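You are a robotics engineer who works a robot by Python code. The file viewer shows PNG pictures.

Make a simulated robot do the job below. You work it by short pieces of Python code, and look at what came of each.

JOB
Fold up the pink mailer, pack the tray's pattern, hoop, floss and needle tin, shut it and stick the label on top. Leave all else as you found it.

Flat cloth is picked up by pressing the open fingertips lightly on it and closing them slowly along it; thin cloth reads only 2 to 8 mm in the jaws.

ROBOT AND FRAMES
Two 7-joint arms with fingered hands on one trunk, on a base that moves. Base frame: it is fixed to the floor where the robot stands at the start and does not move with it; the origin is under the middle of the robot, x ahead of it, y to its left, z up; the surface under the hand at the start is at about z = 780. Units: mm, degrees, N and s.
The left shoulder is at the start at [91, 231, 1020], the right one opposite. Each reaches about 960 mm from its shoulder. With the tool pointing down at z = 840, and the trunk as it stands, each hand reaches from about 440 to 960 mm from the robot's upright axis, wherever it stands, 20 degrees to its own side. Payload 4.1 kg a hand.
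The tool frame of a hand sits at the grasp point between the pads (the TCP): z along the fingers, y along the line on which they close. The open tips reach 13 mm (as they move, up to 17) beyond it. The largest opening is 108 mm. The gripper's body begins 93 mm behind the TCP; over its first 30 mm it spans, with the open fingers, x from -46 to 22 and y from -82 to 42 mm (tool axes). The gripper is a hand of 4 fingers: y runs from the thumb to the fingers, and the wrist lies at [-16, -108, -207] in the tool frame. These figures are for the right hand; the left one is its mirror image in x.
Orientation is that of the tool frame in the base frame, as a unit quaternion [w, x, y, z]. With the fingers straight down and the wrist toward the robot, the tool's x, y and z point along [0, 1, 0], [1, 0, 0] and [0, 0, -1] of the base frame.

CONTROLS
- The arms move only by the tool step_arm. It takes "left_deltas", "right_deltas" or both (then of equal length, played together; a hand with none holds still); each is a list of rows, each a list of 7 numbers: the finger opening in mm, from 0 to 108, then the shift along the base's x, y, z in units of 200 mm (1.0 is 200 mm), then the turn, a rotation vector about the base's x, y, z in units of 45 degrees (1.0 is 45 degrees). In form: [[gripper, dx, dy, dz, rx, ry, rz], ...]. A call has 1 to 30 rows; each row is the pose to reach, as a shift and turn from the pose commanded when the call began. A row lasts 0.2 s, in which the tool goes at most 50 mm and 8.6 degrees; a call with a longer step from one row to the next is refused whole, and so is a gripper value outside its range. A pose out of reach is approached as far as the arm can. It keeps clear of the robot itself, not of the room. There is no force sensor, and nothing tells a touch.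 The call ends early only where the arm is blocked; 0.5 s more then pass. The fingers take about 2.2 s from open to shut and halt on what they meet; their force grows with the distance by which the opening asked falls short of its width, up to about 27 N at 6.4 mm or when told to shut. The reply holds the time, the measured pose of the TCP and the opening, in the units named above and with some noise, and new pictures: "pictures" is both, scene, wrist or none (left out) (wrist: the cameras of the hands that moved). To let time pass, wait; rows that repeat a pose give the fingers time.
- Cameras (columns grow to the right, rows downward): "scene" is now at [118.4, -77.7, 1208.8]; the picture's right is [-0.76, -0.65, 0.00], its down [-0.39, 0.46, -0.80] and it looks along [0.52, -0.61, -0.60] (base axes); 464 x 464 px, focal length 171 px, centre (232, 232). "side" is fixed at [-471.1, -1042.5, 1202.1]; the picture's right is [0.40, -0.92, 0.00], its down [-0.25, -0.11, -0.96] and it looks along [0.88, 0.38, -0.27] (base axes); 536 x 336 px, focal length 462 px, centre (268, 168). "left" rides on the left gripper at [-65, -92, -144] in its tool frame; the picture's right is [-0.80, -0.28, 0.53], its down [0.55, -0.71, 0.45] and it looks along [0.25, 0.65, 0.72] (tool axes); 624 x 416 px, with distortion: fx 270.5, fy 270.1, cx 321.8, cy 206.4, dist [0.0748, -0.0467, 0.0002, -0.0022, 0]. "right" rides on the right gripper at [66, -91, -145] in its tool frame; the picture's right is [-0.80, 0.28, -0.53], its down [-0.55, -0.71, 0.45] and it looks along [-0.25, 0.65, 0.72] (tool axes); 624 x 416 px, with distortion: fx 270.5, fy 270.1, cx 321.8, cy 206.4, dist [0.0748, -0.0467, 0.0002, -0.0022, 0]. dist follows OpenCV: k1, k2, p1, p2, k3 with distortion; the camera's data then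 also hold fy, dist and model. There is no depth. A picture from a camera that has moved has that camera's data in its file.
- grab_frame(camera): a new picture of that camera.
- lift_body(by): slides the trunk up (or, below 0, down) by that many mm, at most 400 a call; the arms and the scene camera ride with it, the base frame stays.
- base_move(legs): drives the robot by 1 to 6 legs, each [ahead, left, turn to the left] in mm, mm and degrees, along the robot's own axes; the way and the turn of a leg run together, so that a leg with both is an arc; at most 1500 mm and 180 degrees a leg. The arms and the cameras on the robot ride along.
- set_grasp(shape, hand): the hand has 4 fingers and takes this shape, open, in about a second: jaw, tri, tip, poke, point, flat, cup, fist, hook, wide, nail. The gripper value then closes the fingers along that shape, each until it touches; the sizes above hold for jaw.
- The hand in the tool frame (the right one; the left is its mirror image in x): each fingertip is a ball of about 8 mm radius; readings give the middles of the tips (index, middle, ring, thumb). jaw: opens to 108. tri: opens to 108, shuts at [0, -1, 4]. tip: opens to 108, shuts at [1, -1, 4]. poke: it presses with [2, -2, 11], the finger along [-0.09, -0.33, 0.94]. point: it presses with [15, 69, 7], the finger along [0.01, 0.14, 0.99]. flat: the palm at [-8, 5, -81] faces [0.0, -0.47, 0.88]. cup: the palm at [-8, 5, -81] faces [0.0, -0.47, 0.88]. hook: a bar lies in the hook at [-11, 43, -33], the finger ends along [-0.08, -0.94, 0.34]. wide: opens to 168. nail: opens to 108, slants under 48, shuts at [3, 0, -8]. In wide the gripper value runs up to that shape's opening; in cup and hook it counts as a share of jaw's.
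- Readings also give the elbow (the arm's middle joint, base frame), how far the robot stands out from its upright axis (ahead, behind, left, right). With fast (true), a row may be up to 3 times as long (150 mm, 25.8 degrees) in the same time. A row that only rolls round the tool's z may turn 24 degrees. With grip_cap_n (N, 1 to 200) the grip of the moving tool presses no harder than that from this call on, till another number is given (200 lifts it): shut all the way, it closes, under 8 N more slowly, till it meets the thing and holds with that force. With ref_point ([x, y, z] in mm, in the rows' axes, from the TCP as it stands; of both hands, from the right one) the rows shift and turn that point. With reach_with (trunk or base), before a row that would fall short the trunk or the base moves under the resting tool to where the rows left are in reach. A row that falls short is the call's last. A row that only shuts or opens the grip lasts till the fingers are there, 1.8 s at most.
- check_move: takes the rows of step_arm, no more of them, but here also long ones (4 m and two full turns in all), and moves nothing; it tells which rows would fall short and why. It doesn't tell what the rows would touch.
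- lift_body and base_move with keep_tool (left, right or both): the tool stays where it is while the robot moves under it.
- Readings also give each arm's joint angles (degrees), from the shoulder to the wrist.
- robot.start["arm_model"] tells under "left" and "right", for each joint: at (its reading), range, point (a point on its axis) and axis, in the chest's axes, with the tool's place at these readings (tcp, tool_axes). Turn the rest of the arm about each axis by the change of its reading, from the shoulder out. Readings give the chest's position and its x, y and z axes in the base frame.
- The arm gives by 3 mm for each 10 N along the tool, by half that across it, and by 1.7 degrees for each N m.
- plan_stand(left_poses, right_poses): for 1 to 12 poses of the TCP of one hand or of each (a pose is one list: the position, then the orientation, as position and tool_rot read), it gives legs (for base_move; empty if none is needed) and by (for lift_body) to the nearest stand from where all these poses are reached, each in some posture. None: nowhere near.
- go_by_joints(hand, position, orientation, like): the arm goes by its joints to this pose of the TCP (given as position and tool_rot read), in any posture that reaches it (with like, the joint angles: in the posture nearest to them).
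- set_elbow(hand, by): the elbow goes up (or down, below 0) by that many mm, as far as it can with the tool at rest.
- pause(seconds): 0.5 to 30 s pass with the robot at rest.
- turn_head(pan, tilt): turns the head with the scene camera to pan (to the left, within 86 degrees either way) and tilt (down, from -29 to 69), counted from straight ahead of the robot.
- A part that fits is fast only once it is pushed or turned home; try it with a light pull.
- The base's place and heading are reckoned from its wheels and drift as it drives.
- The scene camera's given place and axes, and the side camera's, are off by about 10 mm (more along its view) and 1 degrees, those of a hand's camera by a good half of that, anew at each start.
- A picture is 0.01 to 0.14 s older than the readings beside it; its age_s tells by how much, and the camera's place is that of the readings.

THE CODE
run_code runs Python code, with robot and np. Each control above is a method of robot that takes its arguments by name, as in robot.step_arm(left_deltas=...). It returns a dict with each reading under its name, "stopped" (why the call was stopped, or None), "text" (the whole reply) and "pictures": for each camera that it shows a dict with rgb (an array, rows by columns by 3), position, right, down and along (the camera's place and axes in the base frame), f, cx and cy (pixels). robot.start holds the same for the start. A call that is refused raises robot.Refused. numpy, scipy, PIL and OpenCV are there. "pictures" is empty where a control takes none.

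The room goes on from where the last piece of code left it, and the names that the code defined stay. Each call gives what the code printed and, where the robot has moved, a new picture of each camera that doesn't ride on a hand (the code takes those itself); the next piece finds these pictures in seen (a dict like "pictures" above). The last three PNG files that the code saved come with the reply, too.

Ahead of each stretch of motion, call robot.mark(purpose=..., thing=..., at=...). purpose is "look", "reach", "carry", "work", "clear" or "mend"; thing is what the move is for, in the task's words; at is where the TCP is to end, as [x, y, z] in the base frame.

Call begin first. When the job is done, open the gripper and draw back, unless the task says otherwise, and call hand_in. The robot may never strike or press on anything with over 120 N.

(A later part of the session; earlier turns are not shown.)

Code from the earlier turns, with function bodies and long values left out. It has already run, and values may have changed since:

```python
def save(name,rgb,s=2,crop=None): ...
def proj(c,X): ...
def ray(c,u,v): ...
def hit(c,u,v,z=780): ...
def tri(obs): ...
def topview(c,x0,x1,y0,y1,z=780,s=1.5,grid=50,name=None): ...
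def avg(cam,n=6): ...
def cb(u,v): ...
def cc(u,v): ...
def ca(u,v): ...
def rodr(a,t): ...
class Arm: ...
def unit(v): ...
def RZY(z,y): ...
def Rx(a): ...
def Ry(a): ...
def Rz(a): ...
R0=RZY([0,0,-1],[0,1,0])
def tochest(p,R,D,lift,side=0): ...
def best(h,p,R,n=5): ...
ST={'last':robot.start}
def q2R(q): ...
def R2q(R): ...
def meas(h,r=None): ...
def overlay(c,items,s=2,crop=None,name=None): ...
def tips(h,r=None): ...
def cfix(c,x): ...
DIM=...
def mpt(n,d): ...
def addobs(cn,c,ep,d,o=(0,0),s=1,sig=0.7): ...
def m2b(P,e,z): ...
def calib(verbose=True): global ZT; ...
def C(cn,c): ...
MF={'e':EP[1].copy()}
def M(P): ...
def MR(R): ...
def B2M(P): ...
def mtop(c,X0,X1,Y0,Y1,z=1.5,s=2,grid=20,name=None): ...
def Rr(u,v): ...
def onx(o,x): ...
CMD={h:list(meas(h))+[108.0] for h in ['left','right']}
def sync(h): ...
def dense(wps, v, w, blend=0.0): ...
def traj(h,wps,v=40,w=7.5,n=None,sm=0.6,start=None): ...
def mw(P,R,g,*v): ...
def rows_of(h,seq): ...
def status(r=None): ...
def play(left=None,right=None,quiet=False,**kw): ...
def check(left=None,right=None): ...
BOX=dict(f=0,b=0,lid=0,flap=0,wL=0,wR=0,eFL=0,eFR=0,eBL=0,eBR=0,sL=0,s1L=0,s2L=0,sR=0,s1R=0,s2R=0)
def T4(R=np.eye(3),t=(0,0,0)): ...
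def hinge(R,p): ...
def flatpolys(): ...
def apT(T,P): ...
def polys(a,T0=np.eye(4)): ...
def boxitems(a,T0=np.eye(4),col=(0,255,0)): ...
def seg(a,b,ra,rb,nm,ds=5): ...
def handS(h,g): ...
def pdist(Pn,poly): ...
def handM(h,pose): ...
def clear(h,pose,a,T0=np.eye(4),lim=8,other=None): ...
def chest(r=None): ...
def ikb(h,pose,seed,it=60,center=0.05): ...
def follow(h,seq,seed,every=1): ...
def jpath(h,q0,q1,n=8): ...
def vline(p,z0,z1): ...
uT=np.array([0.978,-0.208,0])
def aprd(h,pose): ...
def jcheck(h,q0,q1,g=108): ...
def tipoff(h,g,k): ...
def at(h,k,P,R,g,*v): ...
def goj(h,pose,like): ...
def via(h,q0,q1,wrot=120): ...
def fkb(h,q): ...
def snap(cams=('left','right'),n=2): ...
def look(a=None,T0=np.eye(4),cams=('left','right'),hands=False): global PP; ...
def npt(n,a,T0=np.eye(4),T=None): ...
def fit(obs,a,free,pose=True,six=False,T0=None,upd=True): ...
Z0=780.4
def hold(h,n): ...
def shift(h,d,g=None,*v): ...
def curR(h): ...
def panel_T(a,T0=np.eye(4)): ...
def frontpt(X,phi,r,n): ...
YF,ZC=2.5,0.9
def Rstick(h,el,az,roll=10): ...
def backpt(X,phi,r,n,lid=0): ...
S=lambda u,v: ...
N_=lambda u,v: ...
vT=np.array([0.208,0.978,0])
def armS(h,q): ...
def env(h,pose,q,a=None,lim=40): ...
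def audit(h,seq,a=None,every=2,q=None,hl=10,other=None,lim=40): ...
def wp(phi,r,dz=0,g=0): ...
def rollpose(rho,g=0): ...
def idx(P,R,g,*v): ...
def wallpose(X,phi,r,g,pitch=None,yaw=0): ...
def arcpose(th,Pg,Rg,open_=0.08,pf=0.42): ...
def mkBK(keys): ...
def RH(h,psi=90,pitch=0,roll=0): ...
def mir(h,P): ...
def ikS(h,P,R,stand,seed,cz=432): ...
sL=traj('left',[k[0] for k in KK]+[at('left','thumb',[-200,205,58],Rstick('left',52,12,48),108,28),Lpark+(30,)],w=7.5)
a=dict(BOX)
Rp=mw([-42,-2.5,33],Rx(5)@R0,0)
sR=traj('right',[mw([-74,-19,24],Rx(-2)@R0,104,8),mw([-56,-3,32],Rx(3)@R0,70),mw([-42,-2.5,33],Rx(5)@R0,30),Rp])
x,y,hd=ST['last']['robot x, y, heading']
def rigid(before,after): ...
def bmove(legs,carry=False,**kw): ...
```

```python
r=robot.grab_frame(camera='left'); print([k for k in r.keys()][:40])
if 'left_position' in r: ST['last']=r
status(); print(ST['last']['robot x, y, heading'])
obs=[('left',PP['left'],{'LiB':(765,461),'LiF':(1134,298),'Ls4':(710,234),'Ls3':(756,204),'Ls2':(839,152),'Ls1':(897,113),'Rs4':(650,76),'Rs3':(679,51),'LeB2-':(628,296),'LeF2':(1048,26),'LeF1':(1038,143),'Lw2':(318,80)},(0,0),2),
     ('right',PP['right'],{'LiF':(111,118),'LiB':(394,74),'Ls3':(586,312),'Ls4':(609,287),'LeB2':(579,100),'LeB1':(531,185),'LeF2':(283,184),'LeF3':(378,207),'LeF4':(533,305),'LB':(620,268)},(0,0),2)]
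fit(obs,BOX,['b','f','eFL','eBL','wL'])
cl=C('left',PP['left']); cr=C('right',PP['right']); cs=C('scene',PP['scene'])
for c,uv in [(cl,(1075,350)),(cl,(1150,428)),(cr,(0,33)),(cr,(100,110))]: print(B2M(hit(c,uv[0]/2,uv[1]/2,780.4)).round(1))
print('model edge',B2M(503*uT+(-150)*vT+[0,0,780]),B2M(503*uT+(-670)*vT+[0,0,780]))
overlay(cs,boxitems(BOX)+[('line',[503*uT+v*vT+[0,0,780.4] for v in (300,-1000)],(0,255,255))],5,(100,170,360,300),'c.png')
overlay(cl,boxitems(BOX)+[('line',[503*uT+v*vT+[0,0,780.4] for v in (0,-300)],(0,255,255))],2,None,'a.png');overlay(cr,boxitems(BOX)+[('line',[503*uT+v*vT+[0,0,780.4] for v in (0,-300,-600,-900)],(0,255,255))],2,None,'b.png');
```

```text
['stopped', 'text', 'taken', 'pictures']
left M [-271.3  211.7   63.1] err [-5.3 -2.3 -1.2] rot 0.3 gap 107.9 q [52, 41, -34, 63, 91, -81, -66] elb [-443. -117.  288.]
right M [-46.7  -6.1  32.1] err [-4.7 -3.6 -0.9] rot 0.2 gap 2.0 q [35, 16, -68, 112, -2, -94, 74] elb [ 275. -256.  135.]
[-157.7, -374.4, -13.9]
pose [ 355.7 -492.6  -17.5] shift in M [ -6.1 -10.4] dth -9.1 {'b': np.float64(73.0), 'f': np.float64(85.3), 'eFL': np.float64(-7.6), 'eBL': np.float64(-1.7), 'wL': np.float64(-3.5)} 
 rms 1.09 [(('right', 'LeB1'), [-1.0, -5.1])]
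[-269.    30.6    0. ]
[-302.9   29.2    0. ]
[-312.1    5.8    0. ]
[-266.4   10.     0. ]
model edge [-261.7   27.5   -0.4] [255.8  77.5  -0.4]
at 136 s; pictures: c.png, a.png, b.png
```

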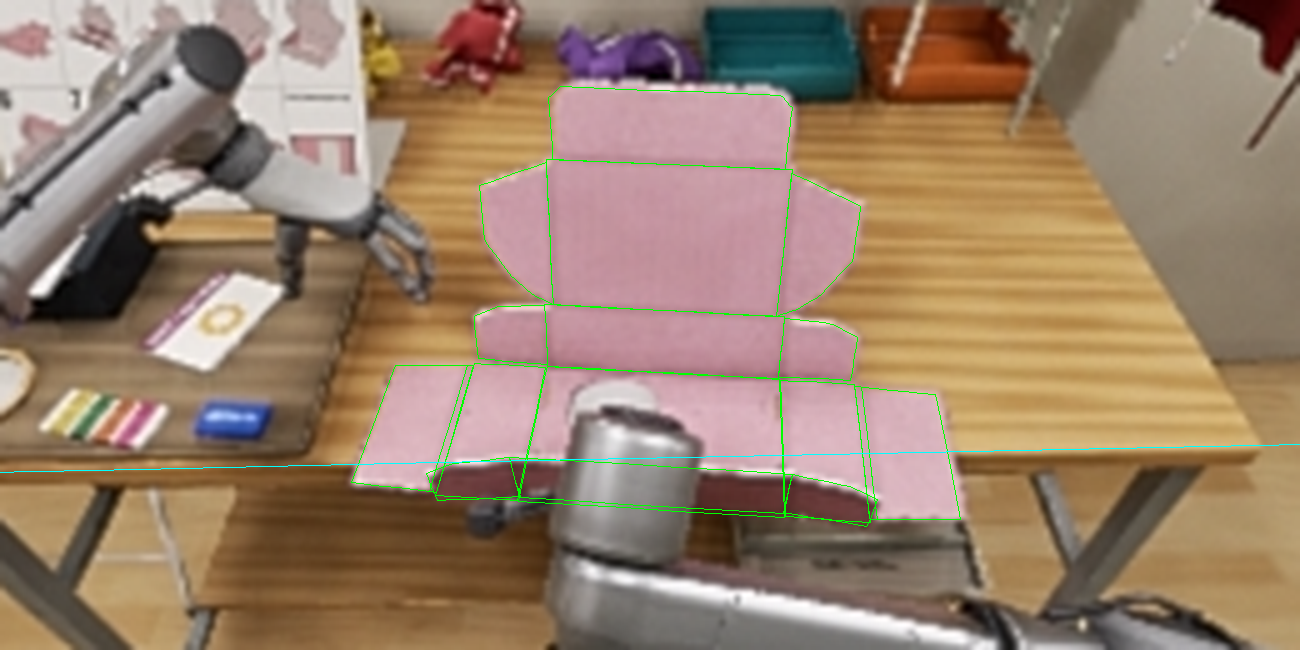

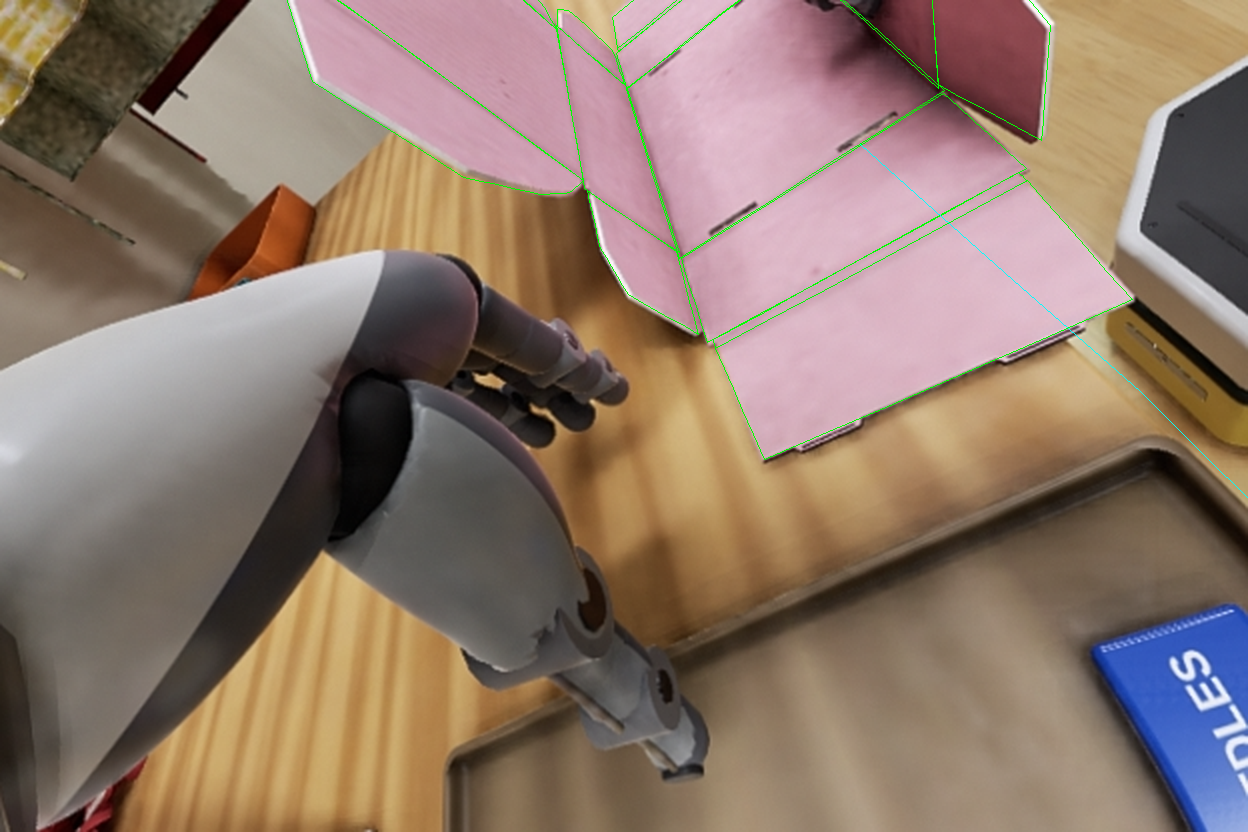

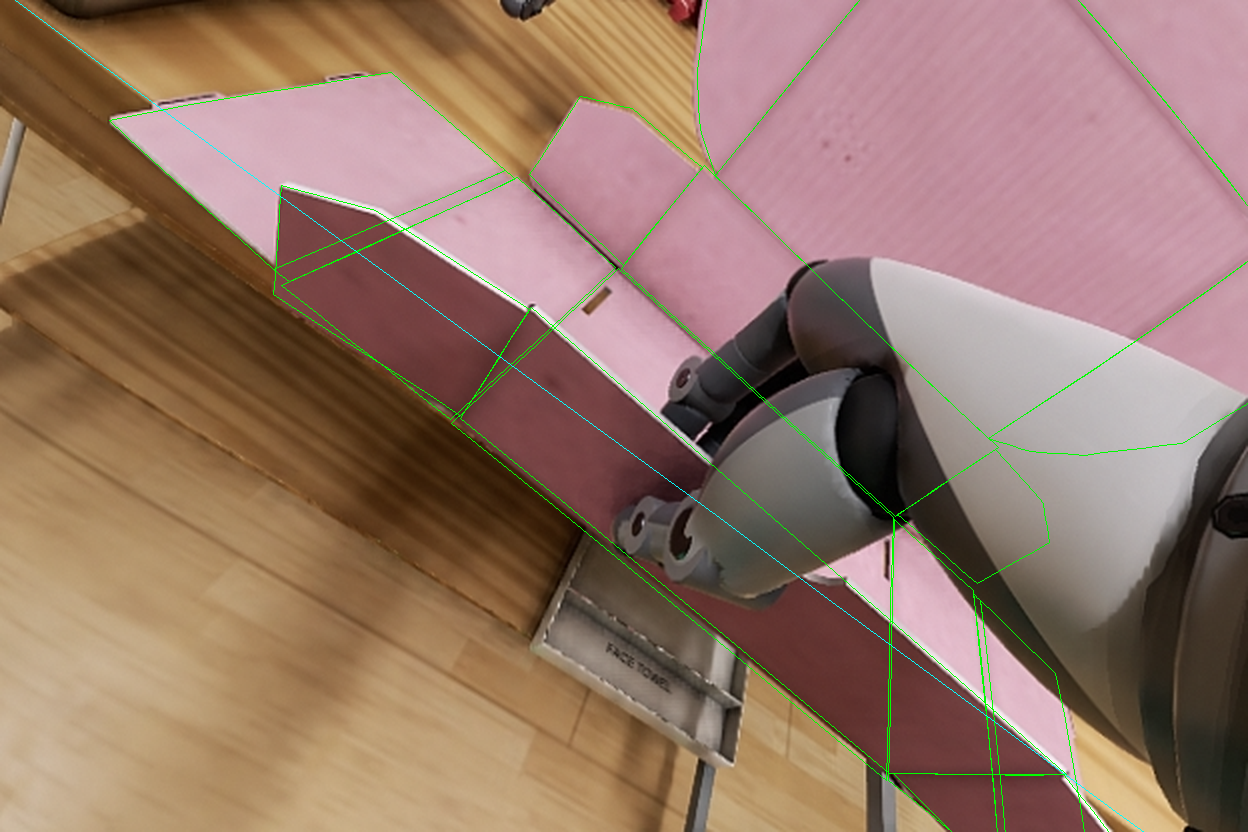

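```python
p,R,g=CMD['right']
tgt=(p+MR(np.eye(3))@np.array([0,1.,0]),Rz(6)@R,0)
robot.mark(purpose='carry',thing='pink mailer: square to the table edge',at=list(map(float,tgt[0])))
play(right=traj('right',[tgt],w=2.0)); print(ST['last']['robot x, y, heading'],ST['last']['chest position'])
look(BOX,cams=('left','right','scene'),hands=True);
```

```text
left M [-297.   177.    63.4] err [-4.7 -3.2 -0.9] rot 0.3 gap 107.9 q [52, 41, -34, 63, 91, -81, -66] elb [-415. -175.  288.]
right M [-39.6  -0.   32.6] err [-2.9 -3.1 -0.4] rot 0.3 gap 2.2 q [36, 18, -68, 113, 0, -90, 70] elb [ 327. -190.  139.]
[-157.6, -374.4, -13.9] [-153.1, -371.4, 1213.6]
at 138 s; pictures: scene, side, a.png, b.png, c.png
```

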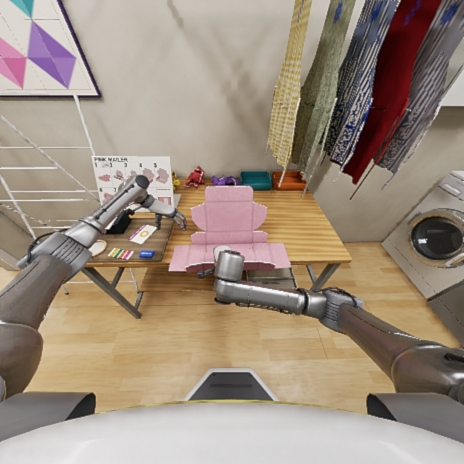

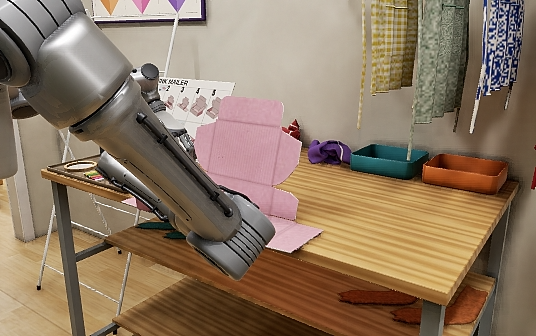

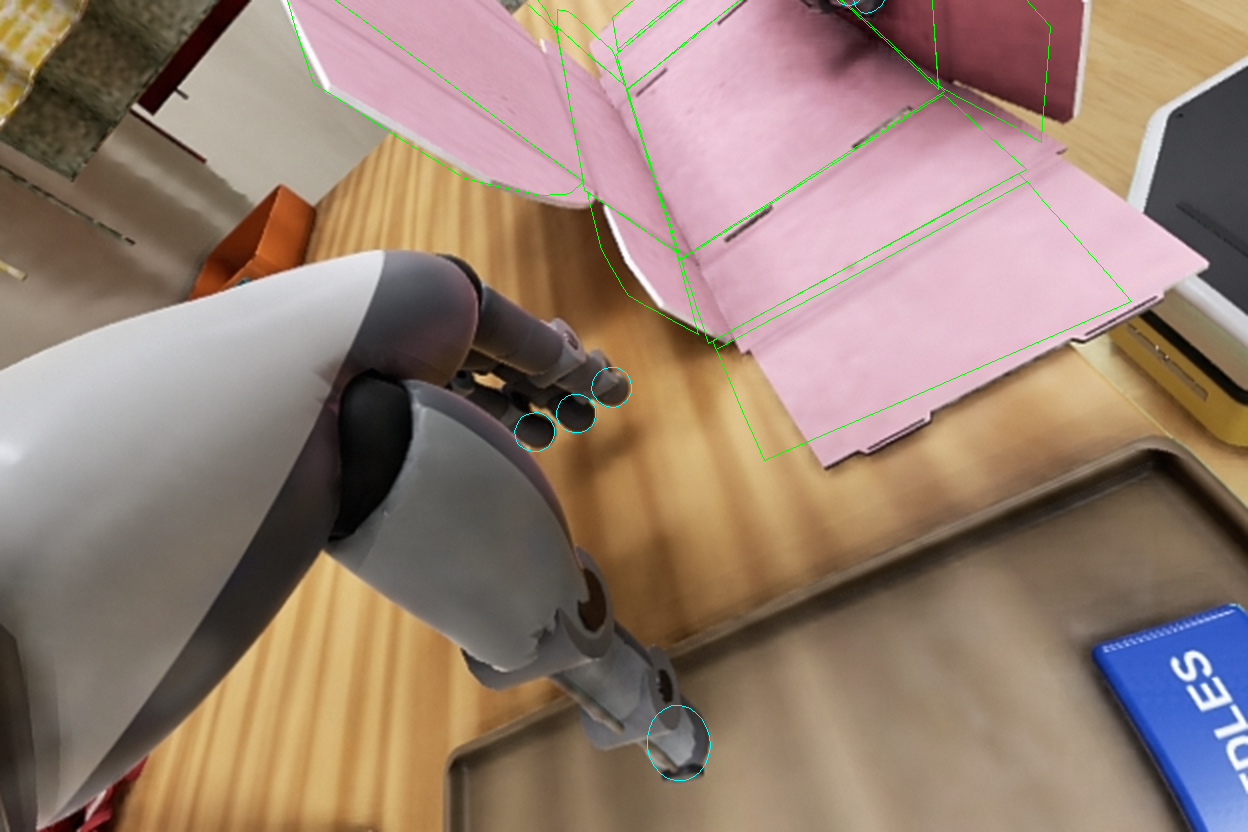

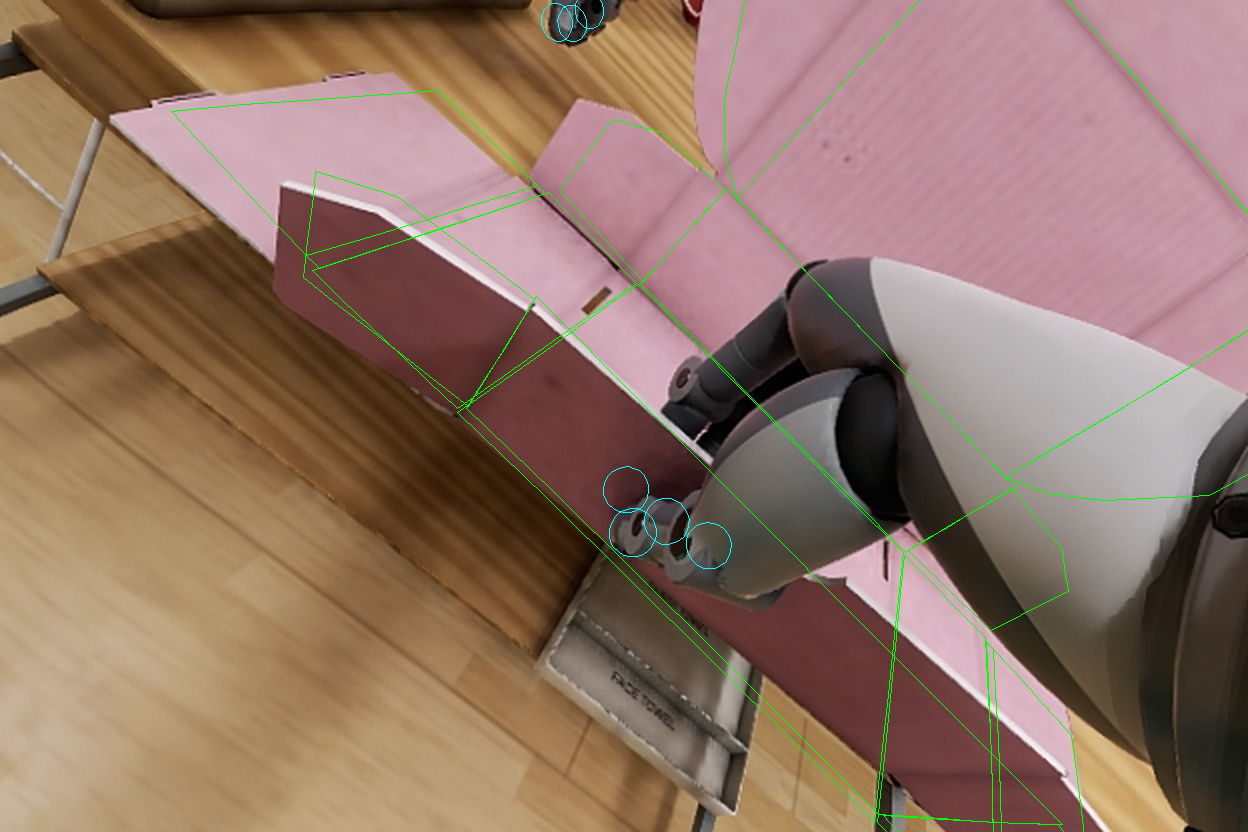

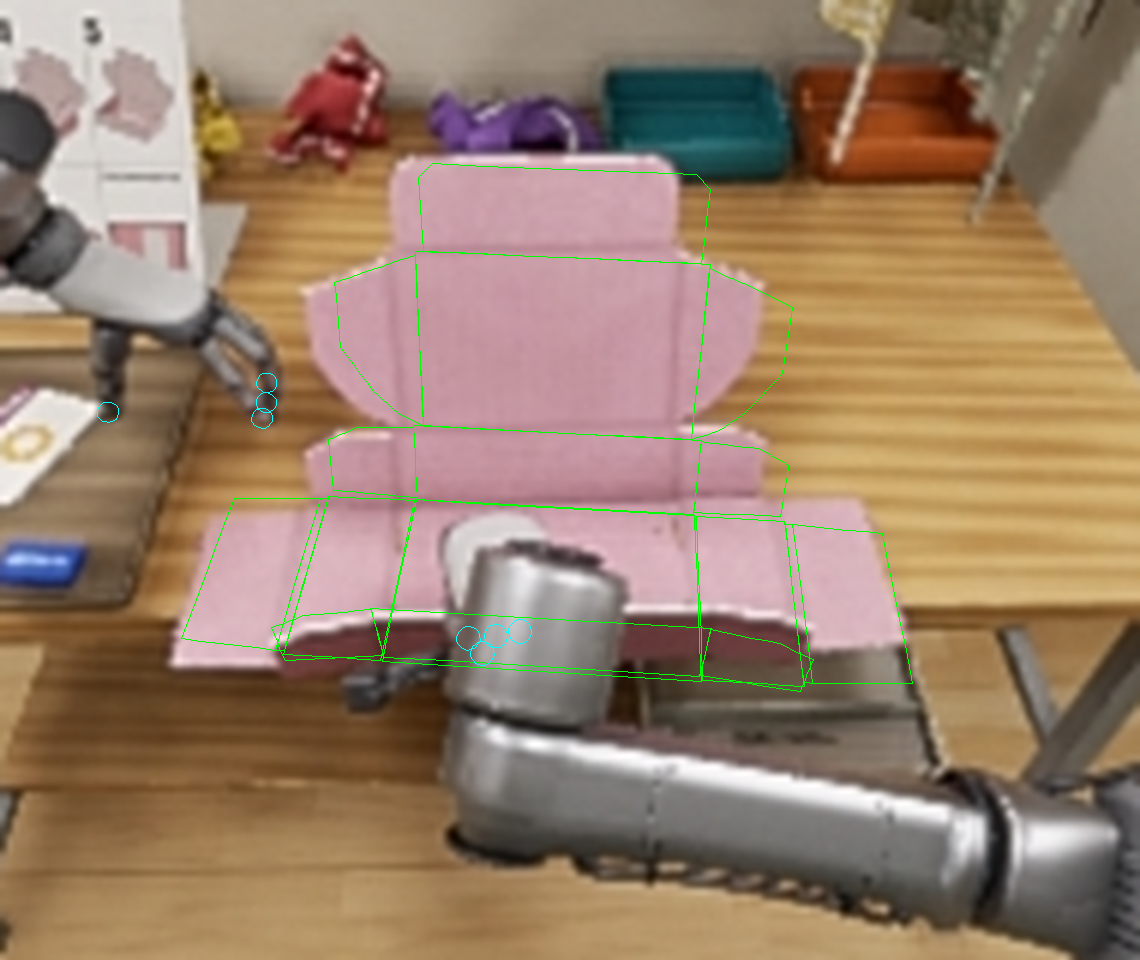

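```python
off=MR(np.eye(3))@np.array([-4.6,-3.0,-0.4])
for h in CMD: CMD[h][0]=CMD[h][0]+off
obs=[('left',PP['left'],{'LiB':(825,467),'LiF':(1208,264),'Ls4':(726,240),'Ls3':(772,207),'Ls2':(853,147),'Ls1':(910,107),'Rs4':(638,95),'Rs3':(665,69),'LeB2-':(660,308),'LeF1':(1072,122),'Lw2':(328,90)},(0,0),2),
     ('right',PP['right'],{'LiF':(111,115),'LiB':(394,73),'Ls3':(586,312),'Ls4':(609,287),'LeB2':(579,99),'LeF2':(283,182),'LeF3':(380,206),'LeF4':(533,304),'LB':(620,268)},(0,0),2)]
fit(obs,BOX,['b','f','eFL','eBL','wL']); status()
cl=C('left',PP['left']); cs=C('scene',PP['scene'])
for c,uv in [(cl,(1085/2,360/2)),(cl,(1150/2,424/2)),(cs,(140+160/6,160+617/6)),(cs,(140+920/6,160+606/6)),(cs,(140+1130/6,160+603/6))]: print(B2M(hit(c,uv[0],uv[1],780.4)).round(1))
def pinpose(h,X=60,Y=82,Z=7,v=None): 
    s=-1 if h=='left' else 1
    return mw([s*X,Y,Z],RH(h,90,0.8),108)+((v,) if v else ())
P0=B2M(CMD['right'][0]); Rc=curR('right')
sR=traj('right',[mw(P0+[0,0,1],Rc,26),mw(P0+[3,0,50],Rz(4)@Rc,48,22),mw([0,30,102],RH('right',40),80),mw([52,78,85],RH('right',85),108),pinpose('right',Z=22,v=22),pinpose('right',v=6)])
audit('right',sR,BOX,every=2,hl=12); check(right=sR)
```

```text
pose [ 360.4 -494.3  -11.7] shift in M [0.3 5. ] dth 5.8 {'b': np.float64(70.2), 'f': np.float64(87.0), 'eFL': np.float64(-7.9), 'eBL': np.float64(-0.8), 'wL': np.float64(2.7)} 
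 rms 1.09 [(('right', 'Ls3'), [-2.6, 0.3])]
left M [-278.3  201.2   63.4] err [-0.2 -0.2 -0.5] rot 0.3 gap 107.9 q [52, 41, -34, 63, 91, -81, -66] elb [-431. -137.  288.]
right M [-40.2  -1.   32.6] err [ 1.6 -0.3  0. ] rot 0.3 gap 2.2 q [36, 18, -68, 113, 0, -90, 70] elb [ 306. -228.  139.]
[-269.9   52.6    0. ]
[-297.9   53.6    0. ]
[-279.7   50.     0. ]
[283.5  42.4   0. ]
[441.7  40.2   0. ]
0 [-42.  -1.  33.] 5 [36, 19, -68, 113, 0, -89, 70]  {} {'f/index': -1.4, 'f/middle': 1.7, 'f/ring': 4.5, 'f/thumb': 3.7}
2 [-42.  -1.  39.] 26 [36, 19, -68, 113, 1, -90, 70]  {} {'f/index': 9.3}
4 [-38.   0.  75.] 46 [39, 21, -66, 118, 6, -91, 67]  {} {}
6 [-20.  14.  92.] 63 [43, 28, -64, 121, 19, -83, 57]  {} {}
8 [  1.  31. 100.] 81 [48, 36, -63, 119, 35, -71, 43]  {} {}
10 [18. 47. 96.] 90 [52, 41, -64, 115, 50, -60, 25]  {} {}
12 [35. 63. 90.] 99 [57, 44, -66, 109, 68, -52, 1]  {} {}
14 [51. 77. 80.] 108 [60, 43, -66, 101, 86, -53, -24]  {} {}
16 [58. 81. 42.] 108 [58, 41, -66, 95, 90, -53, -36]  {} {}
18 [60. 82. 16.] 108 [56, 39, -65, 92, 90, -54, -41]  {} {'floor/index': 2.5, 'floor/middle': 2.8, 'floor/ring': 6.8, 'floor/thumb': 5.2, 'sR/thumb': 2.6, 'table/index': 4.1, 'table/middle': 4.4, 'table/ring': 8.4, 'table/thumb': 4.2}
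20 [60. 82.  7.] 108 [55, 38, -65, 91, 90, -54, -41]  {} {'floor/index': -6.0, 'floor/middle': -5.7, 'floor/ring': -1.7, 'floor/thumb': -0.2, 'sR/thumb': -6.0, 'table/index': -4.4, 'table/middle': -4.1, 'table/ring': -0.1, 'table/thumb': -4.4}
right 21 every row is in reach
right fingertips at the last pose, as now bent (base frame): [[421.0, -562.0, 785.0], [439.0, -568.0, 785.0], [455.0, -573.0, 788.0], [426.0, -577.0, 785.0]]
at 138 s; pictures: scene, side
```

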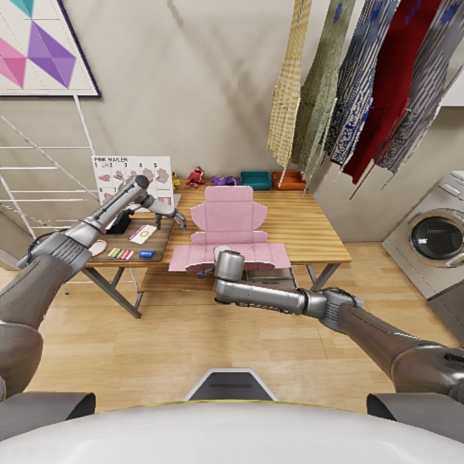

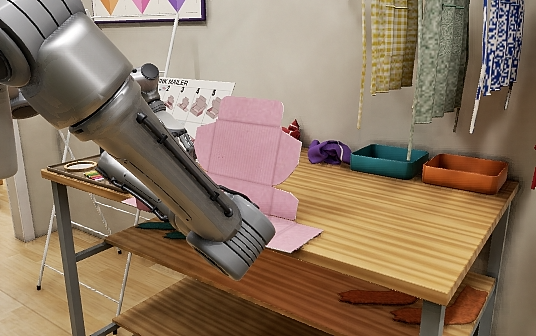

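```python
robot.mark(purpose='reach',thing='pink mailer: hold the floor down',at=list(map(float,sR[-1][0])))
play(right=sR)
look(BOX,cams=('left','right','side'),hands=True); print(ST['last']['right_fingertips'],B2M(tips('right')))
```

```text
left M [-277.5  202.5   63.5] err [ 0.6  1.1 -0.4] rot 0.3 gap 107.9 q [52, 41, -34, 64, 91, -81, -66] elb [-430. -136.  288.]
right M [62.2 82.7 12.9] err [2.2 0.7 5.9] rot 0.6 gap 104.7 q [52, 37, -60, 92, 87, -57, -40] elb [ 405. -158.  269.]
[[8.9, 60.5, 4.1], [-9.2, 61.9, 3.9], [-26.7, 61.9, 0.7], [-7.1, -60.8, 1.7]] [[  1.5  74.   10.3]
 [  0.2  92.1  10.5]
 [  0.4 109.6  13.7]
 [122.9  89.5   9.7]]
at 143 s; pictures: scene, side, a.png, b.png, c.png
```

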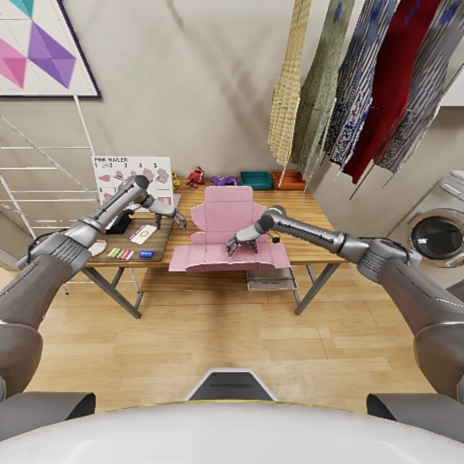

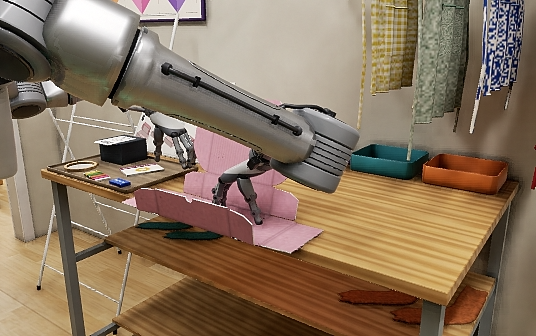

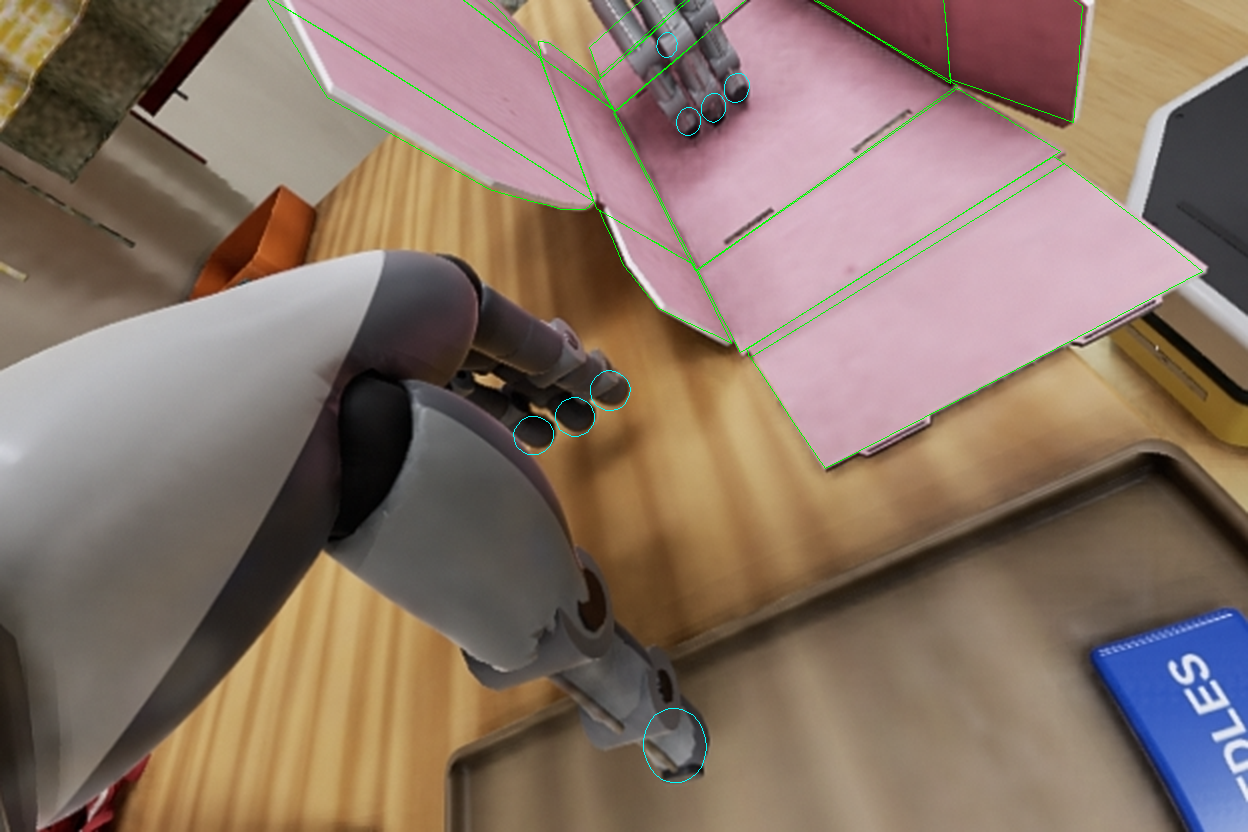

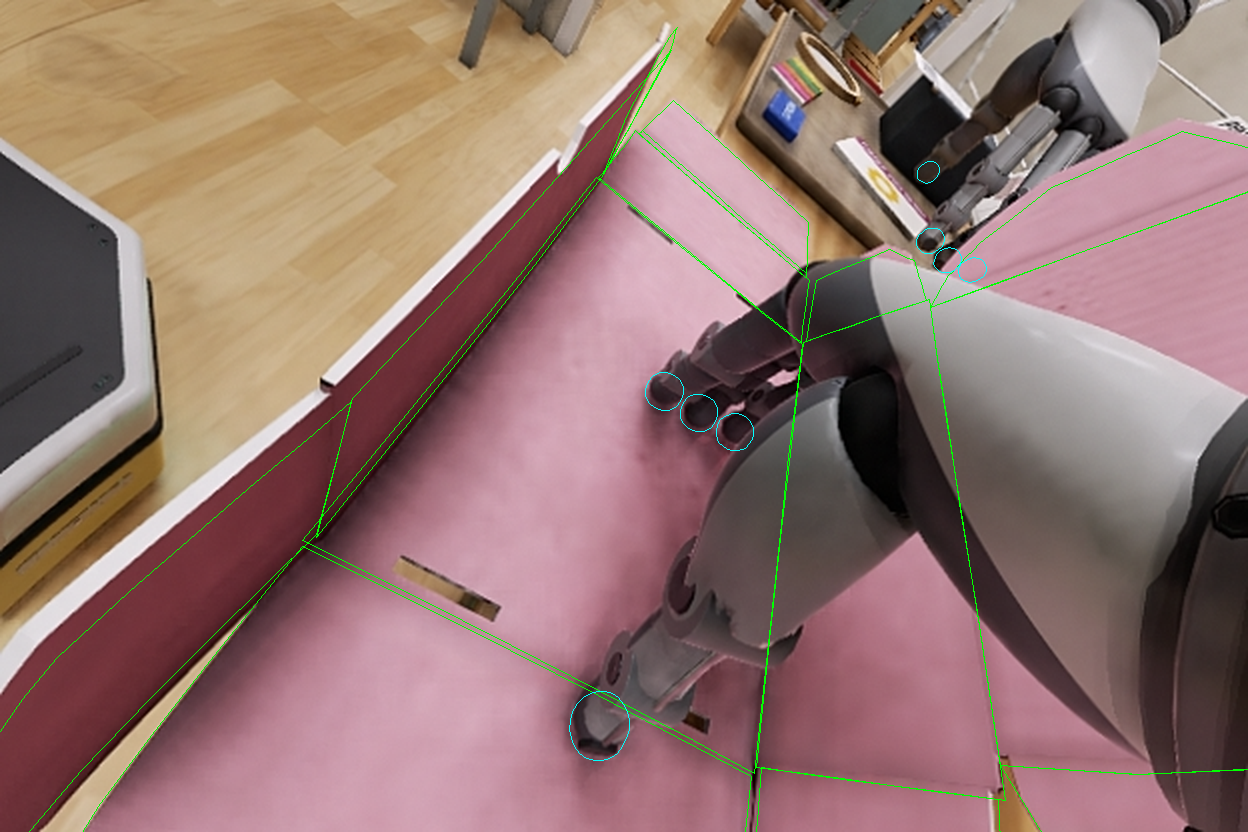

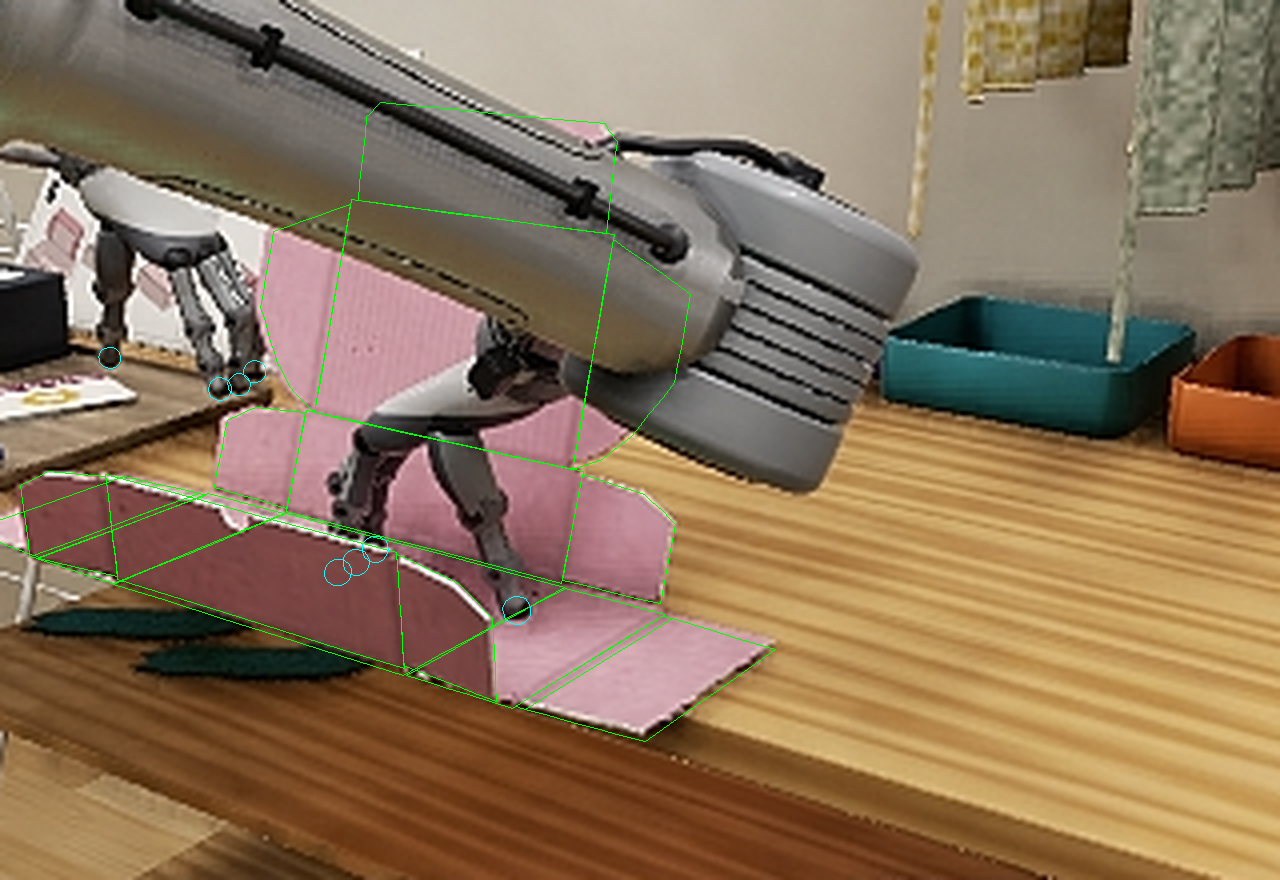

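```python
obs=[('left',PP['left'],{'LiB':(825,469),'LiF':(1207,268),'Ls4':(726,242),'Ls3':(772,210),'Ls2':(853,150),'Ls1':(910,111),'LeB2-':(660,310),'LeF1':(1073,124),'Lw2':(331,91)},(0,0),2),
     ('right',PP['right'],{'Rs1':(397,563),'Rs2':(498,614),'Rs4':(708,726),'Ls1':(629,206),'Ls2':(672,241),'LiF':(675,100),'Rn':(560,170),'LeF2':(668,24),'Lw2':(1184,119),'ReF4':(330,392)},(0,0),2),
     ('side',PP['side'],{'RiF':(643,733),'RiB':(774,642),'ReB2':(674,520),'ReF2':(490,617),'Lw2':(272,231)},(130,70),4)]
del obs[1][2]['Rn']
fit(obs,BOX,['b','f','eFL','eBL','eBR','eFR','wL','lid'])
cr=C('right',PP['right'])
for uv in [(401,556),(501,608),(394,570),(495,620)]: print(B2M(hit(cr,uv[0]/2,uv[1]/2,Z0+1.8)).round(1))
def earpt(h,wh,e,wall,s,r,n):
    S_='L' if h=='left' else 'R'; sg=-1 if h=='left' else 1
    a=dict(BOX); a['b' if wh=='B' else 'f']=wall; a['e'+wh+S_]=e; T=panel_T(a)['e'+wh+S_]
    y=DIM['D']-YF+r if wh=='B' else YF-r
    return apT(T,np.array([sg*(111.2+s),y,-n])),a
def earkeys(h,wh,keys,psi=90):
    out=[]
    for e,wall,f,s,r,n,v in keys:
        P,a=earpt(h,wh,e,wall,s,r,n); out.append((at(h,f,P,RH(h,psi),108,v),a))
    return out
EB=[(0,73,'index',52,30,24,25),(20,78,'index',54,26,11,18),(45,81,'index',56,24,9,20),(68,78,'index',58,22,8,20),(90,73,'ring',36,22,8,20),(110,69,'ring',48,22,8,18),(130,66,'ring',53,22,8,14),(152,64,'ring',54,22,8,10)]
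KE=earkeys('left','B',EB); Rnow=(meas('right')[0],meas('right')[1],108)
q=np.array(ST['last']['left_joint angles'])
for p,a in KE:
    q,e,Ps=ikb('left',p,q,20,0.02)
    print(a['eBL'],B2M(p[0]).round(),q.round(),round(e,1),env('left',p,q,a),{str(k):v for k,v in clear('left',p,a,lim=10,other=Rnow).items()})
```

```text
pose [ 360.6 -494.   -11.5] shift in M [-0.4  0.1] dth 0.2 {'b': np.float64(72.3), 'f': np.float64(82.8), 'eFL': np.float64(-7.4), 'eBL': np.float64(-1.9), 'eBR': np.float64(-1.2), 'eFR': np.float64(-5.8), 'wL': np.float64(4.5), 'lid': np.float64(-1.4)} 
 rms 1.26 [(('right', 'LeF2'), [-2.0, 5.3]), (('right', 'Lw2'), [-1.6, 3.1]), (('right', 'ReF4'), [0.8, -3.5])]
[106.3  21.4   1.8]
[106.3  52.4   1.8]
[110.2  21.9   1.8]
[109.9  52.3   1.8]
0 [-224.  191.   27.] [ 51.  37. -38.  63.  90. -77. -67.] 0.0 {'tray/thumb': 18} {'eBL/index': 4.9}
20 [-227.  156.   32.] [ 46.  42. -38.  76.  90. -76. -61.] 0.0 {'tray/thumb': 17} {'eBL/index': -1.7}
45 [-219.  130.   34.] [ 43.  44. -39.  84.  90. -74. -56.] 0.0 {'tray/thumb': 26} {'eBL/index': 1.0}
68 [-202.  113.   37.] [ 42.  45. -40.  90.  89. -72. -52.] 0.0 {} {'eBL/index': -0.0, 'eBL/middle': 5.5}
90 [-182.   93.   32.] [ 41.  46. -42.  95.  87. -69. -48.] 0.0 {} {'eBL/index': 1.1, 'eBL/middle': -0.5, 'eBL/ring': -1.0}
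110 [-165.   83.   39.] [ 41.  46. -44.  98.  86. -68. -44.] 0.0 {} {'eBL/middle': 4.9, 'eBL/ring': 0.0}
130 [-146.   87.   40.] [ 43.  44. -45.  97.  85. -68. -42.] 0.0 {} {'eBL/middle': 9.4, 'eBL/ring': 0.0}
152 [-130.  100.   35.] [ 45.  42. -47.  94.  85. -67. -43.] 0.0 {} {'eBL/ring': 0.0}
at 143 s; pictures: none, as the robot has not moved
```

```python
cl=C('left',PP['left']); print([B2M(hit(cl,u/2,v/2,798)).round(0) for u,v in [(900,552),(700,640),(1140,442)]])
def earkeys(h,wh,keys,psi=90,pitch=-5):
    out=[]
    for e,wall,f,s,r,n,v in keys:
        P,a=earpt(h,wh,e,wall,s,r,n); out.append((at(h,f,P,RH(h,psi,pitch),108,v),a))
    return out
KE=earkeys('left','B',EB)
sL=traj('left',[k[0] for k in KE]); print(len(sL))
audit('left',sL[:4],BOX,every=1,hl=15)
robot.mark(purpose='work',thing='pink mailer: fold the back left ear in',at=list(map(float,sL[-1][0])))
play(left=sL)
look(KE[-1][1],cams=('left','right','side'),hands=True); print(ST['last']['left_fingertips'])
```

```text
[array([-305.,  136.,   18.]), array([-304.,  210.,   18.]), array([-305.,   65.,   18.])]
15
0 [-267.  200.   58.] 108 [52, 40, -36, 63, 91, -80, -67]  {'tray/thumb': 27} {}
1 [-249.  196.   47.] 108 [52, 39, -38, 64, 90, -79, -65]  {'tray/thumb': 18} {'eBL/index': 14.3}
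2 [-232.  190.   37.] 108 [52, 38, -40, 66, 88, -78, -63]  {'tray/thumb': 18} {'eBL/index': 3.4}
3 [-225.  178.   34.] 108 [51, 39, -42, 71, 88, -77, -60]  {'tray/thumb': 22} {'wL/middle': 13.0, 'wL/palm': 12.1, 'eBL/index': -9.2, 'eBL/middle': 8.2}
left M [-129.3  100.2   40.3] err [ 0.1 -0.2 -0.3] rot 0.3 gap 104.5 q [43, 38, -41, 95, 77, -76, -39] elb [-422. -167.  233.]
right M [62.6 84.2 12.1] err [1.9 2.5 5.1] rot 0.6 gap 103.2 q [53, 37, -60, 91, 87, -57, -41] elb [ 403. -158.  269.]
[[-9.9, 62.1, 4.4], [9.2, 61.6, 3.1], [28.1, 63.1, -0.7], [7.0, -61.4, 1.8]]
at 147 s; pictures: scene, side, a.png, b.png, c.png
```

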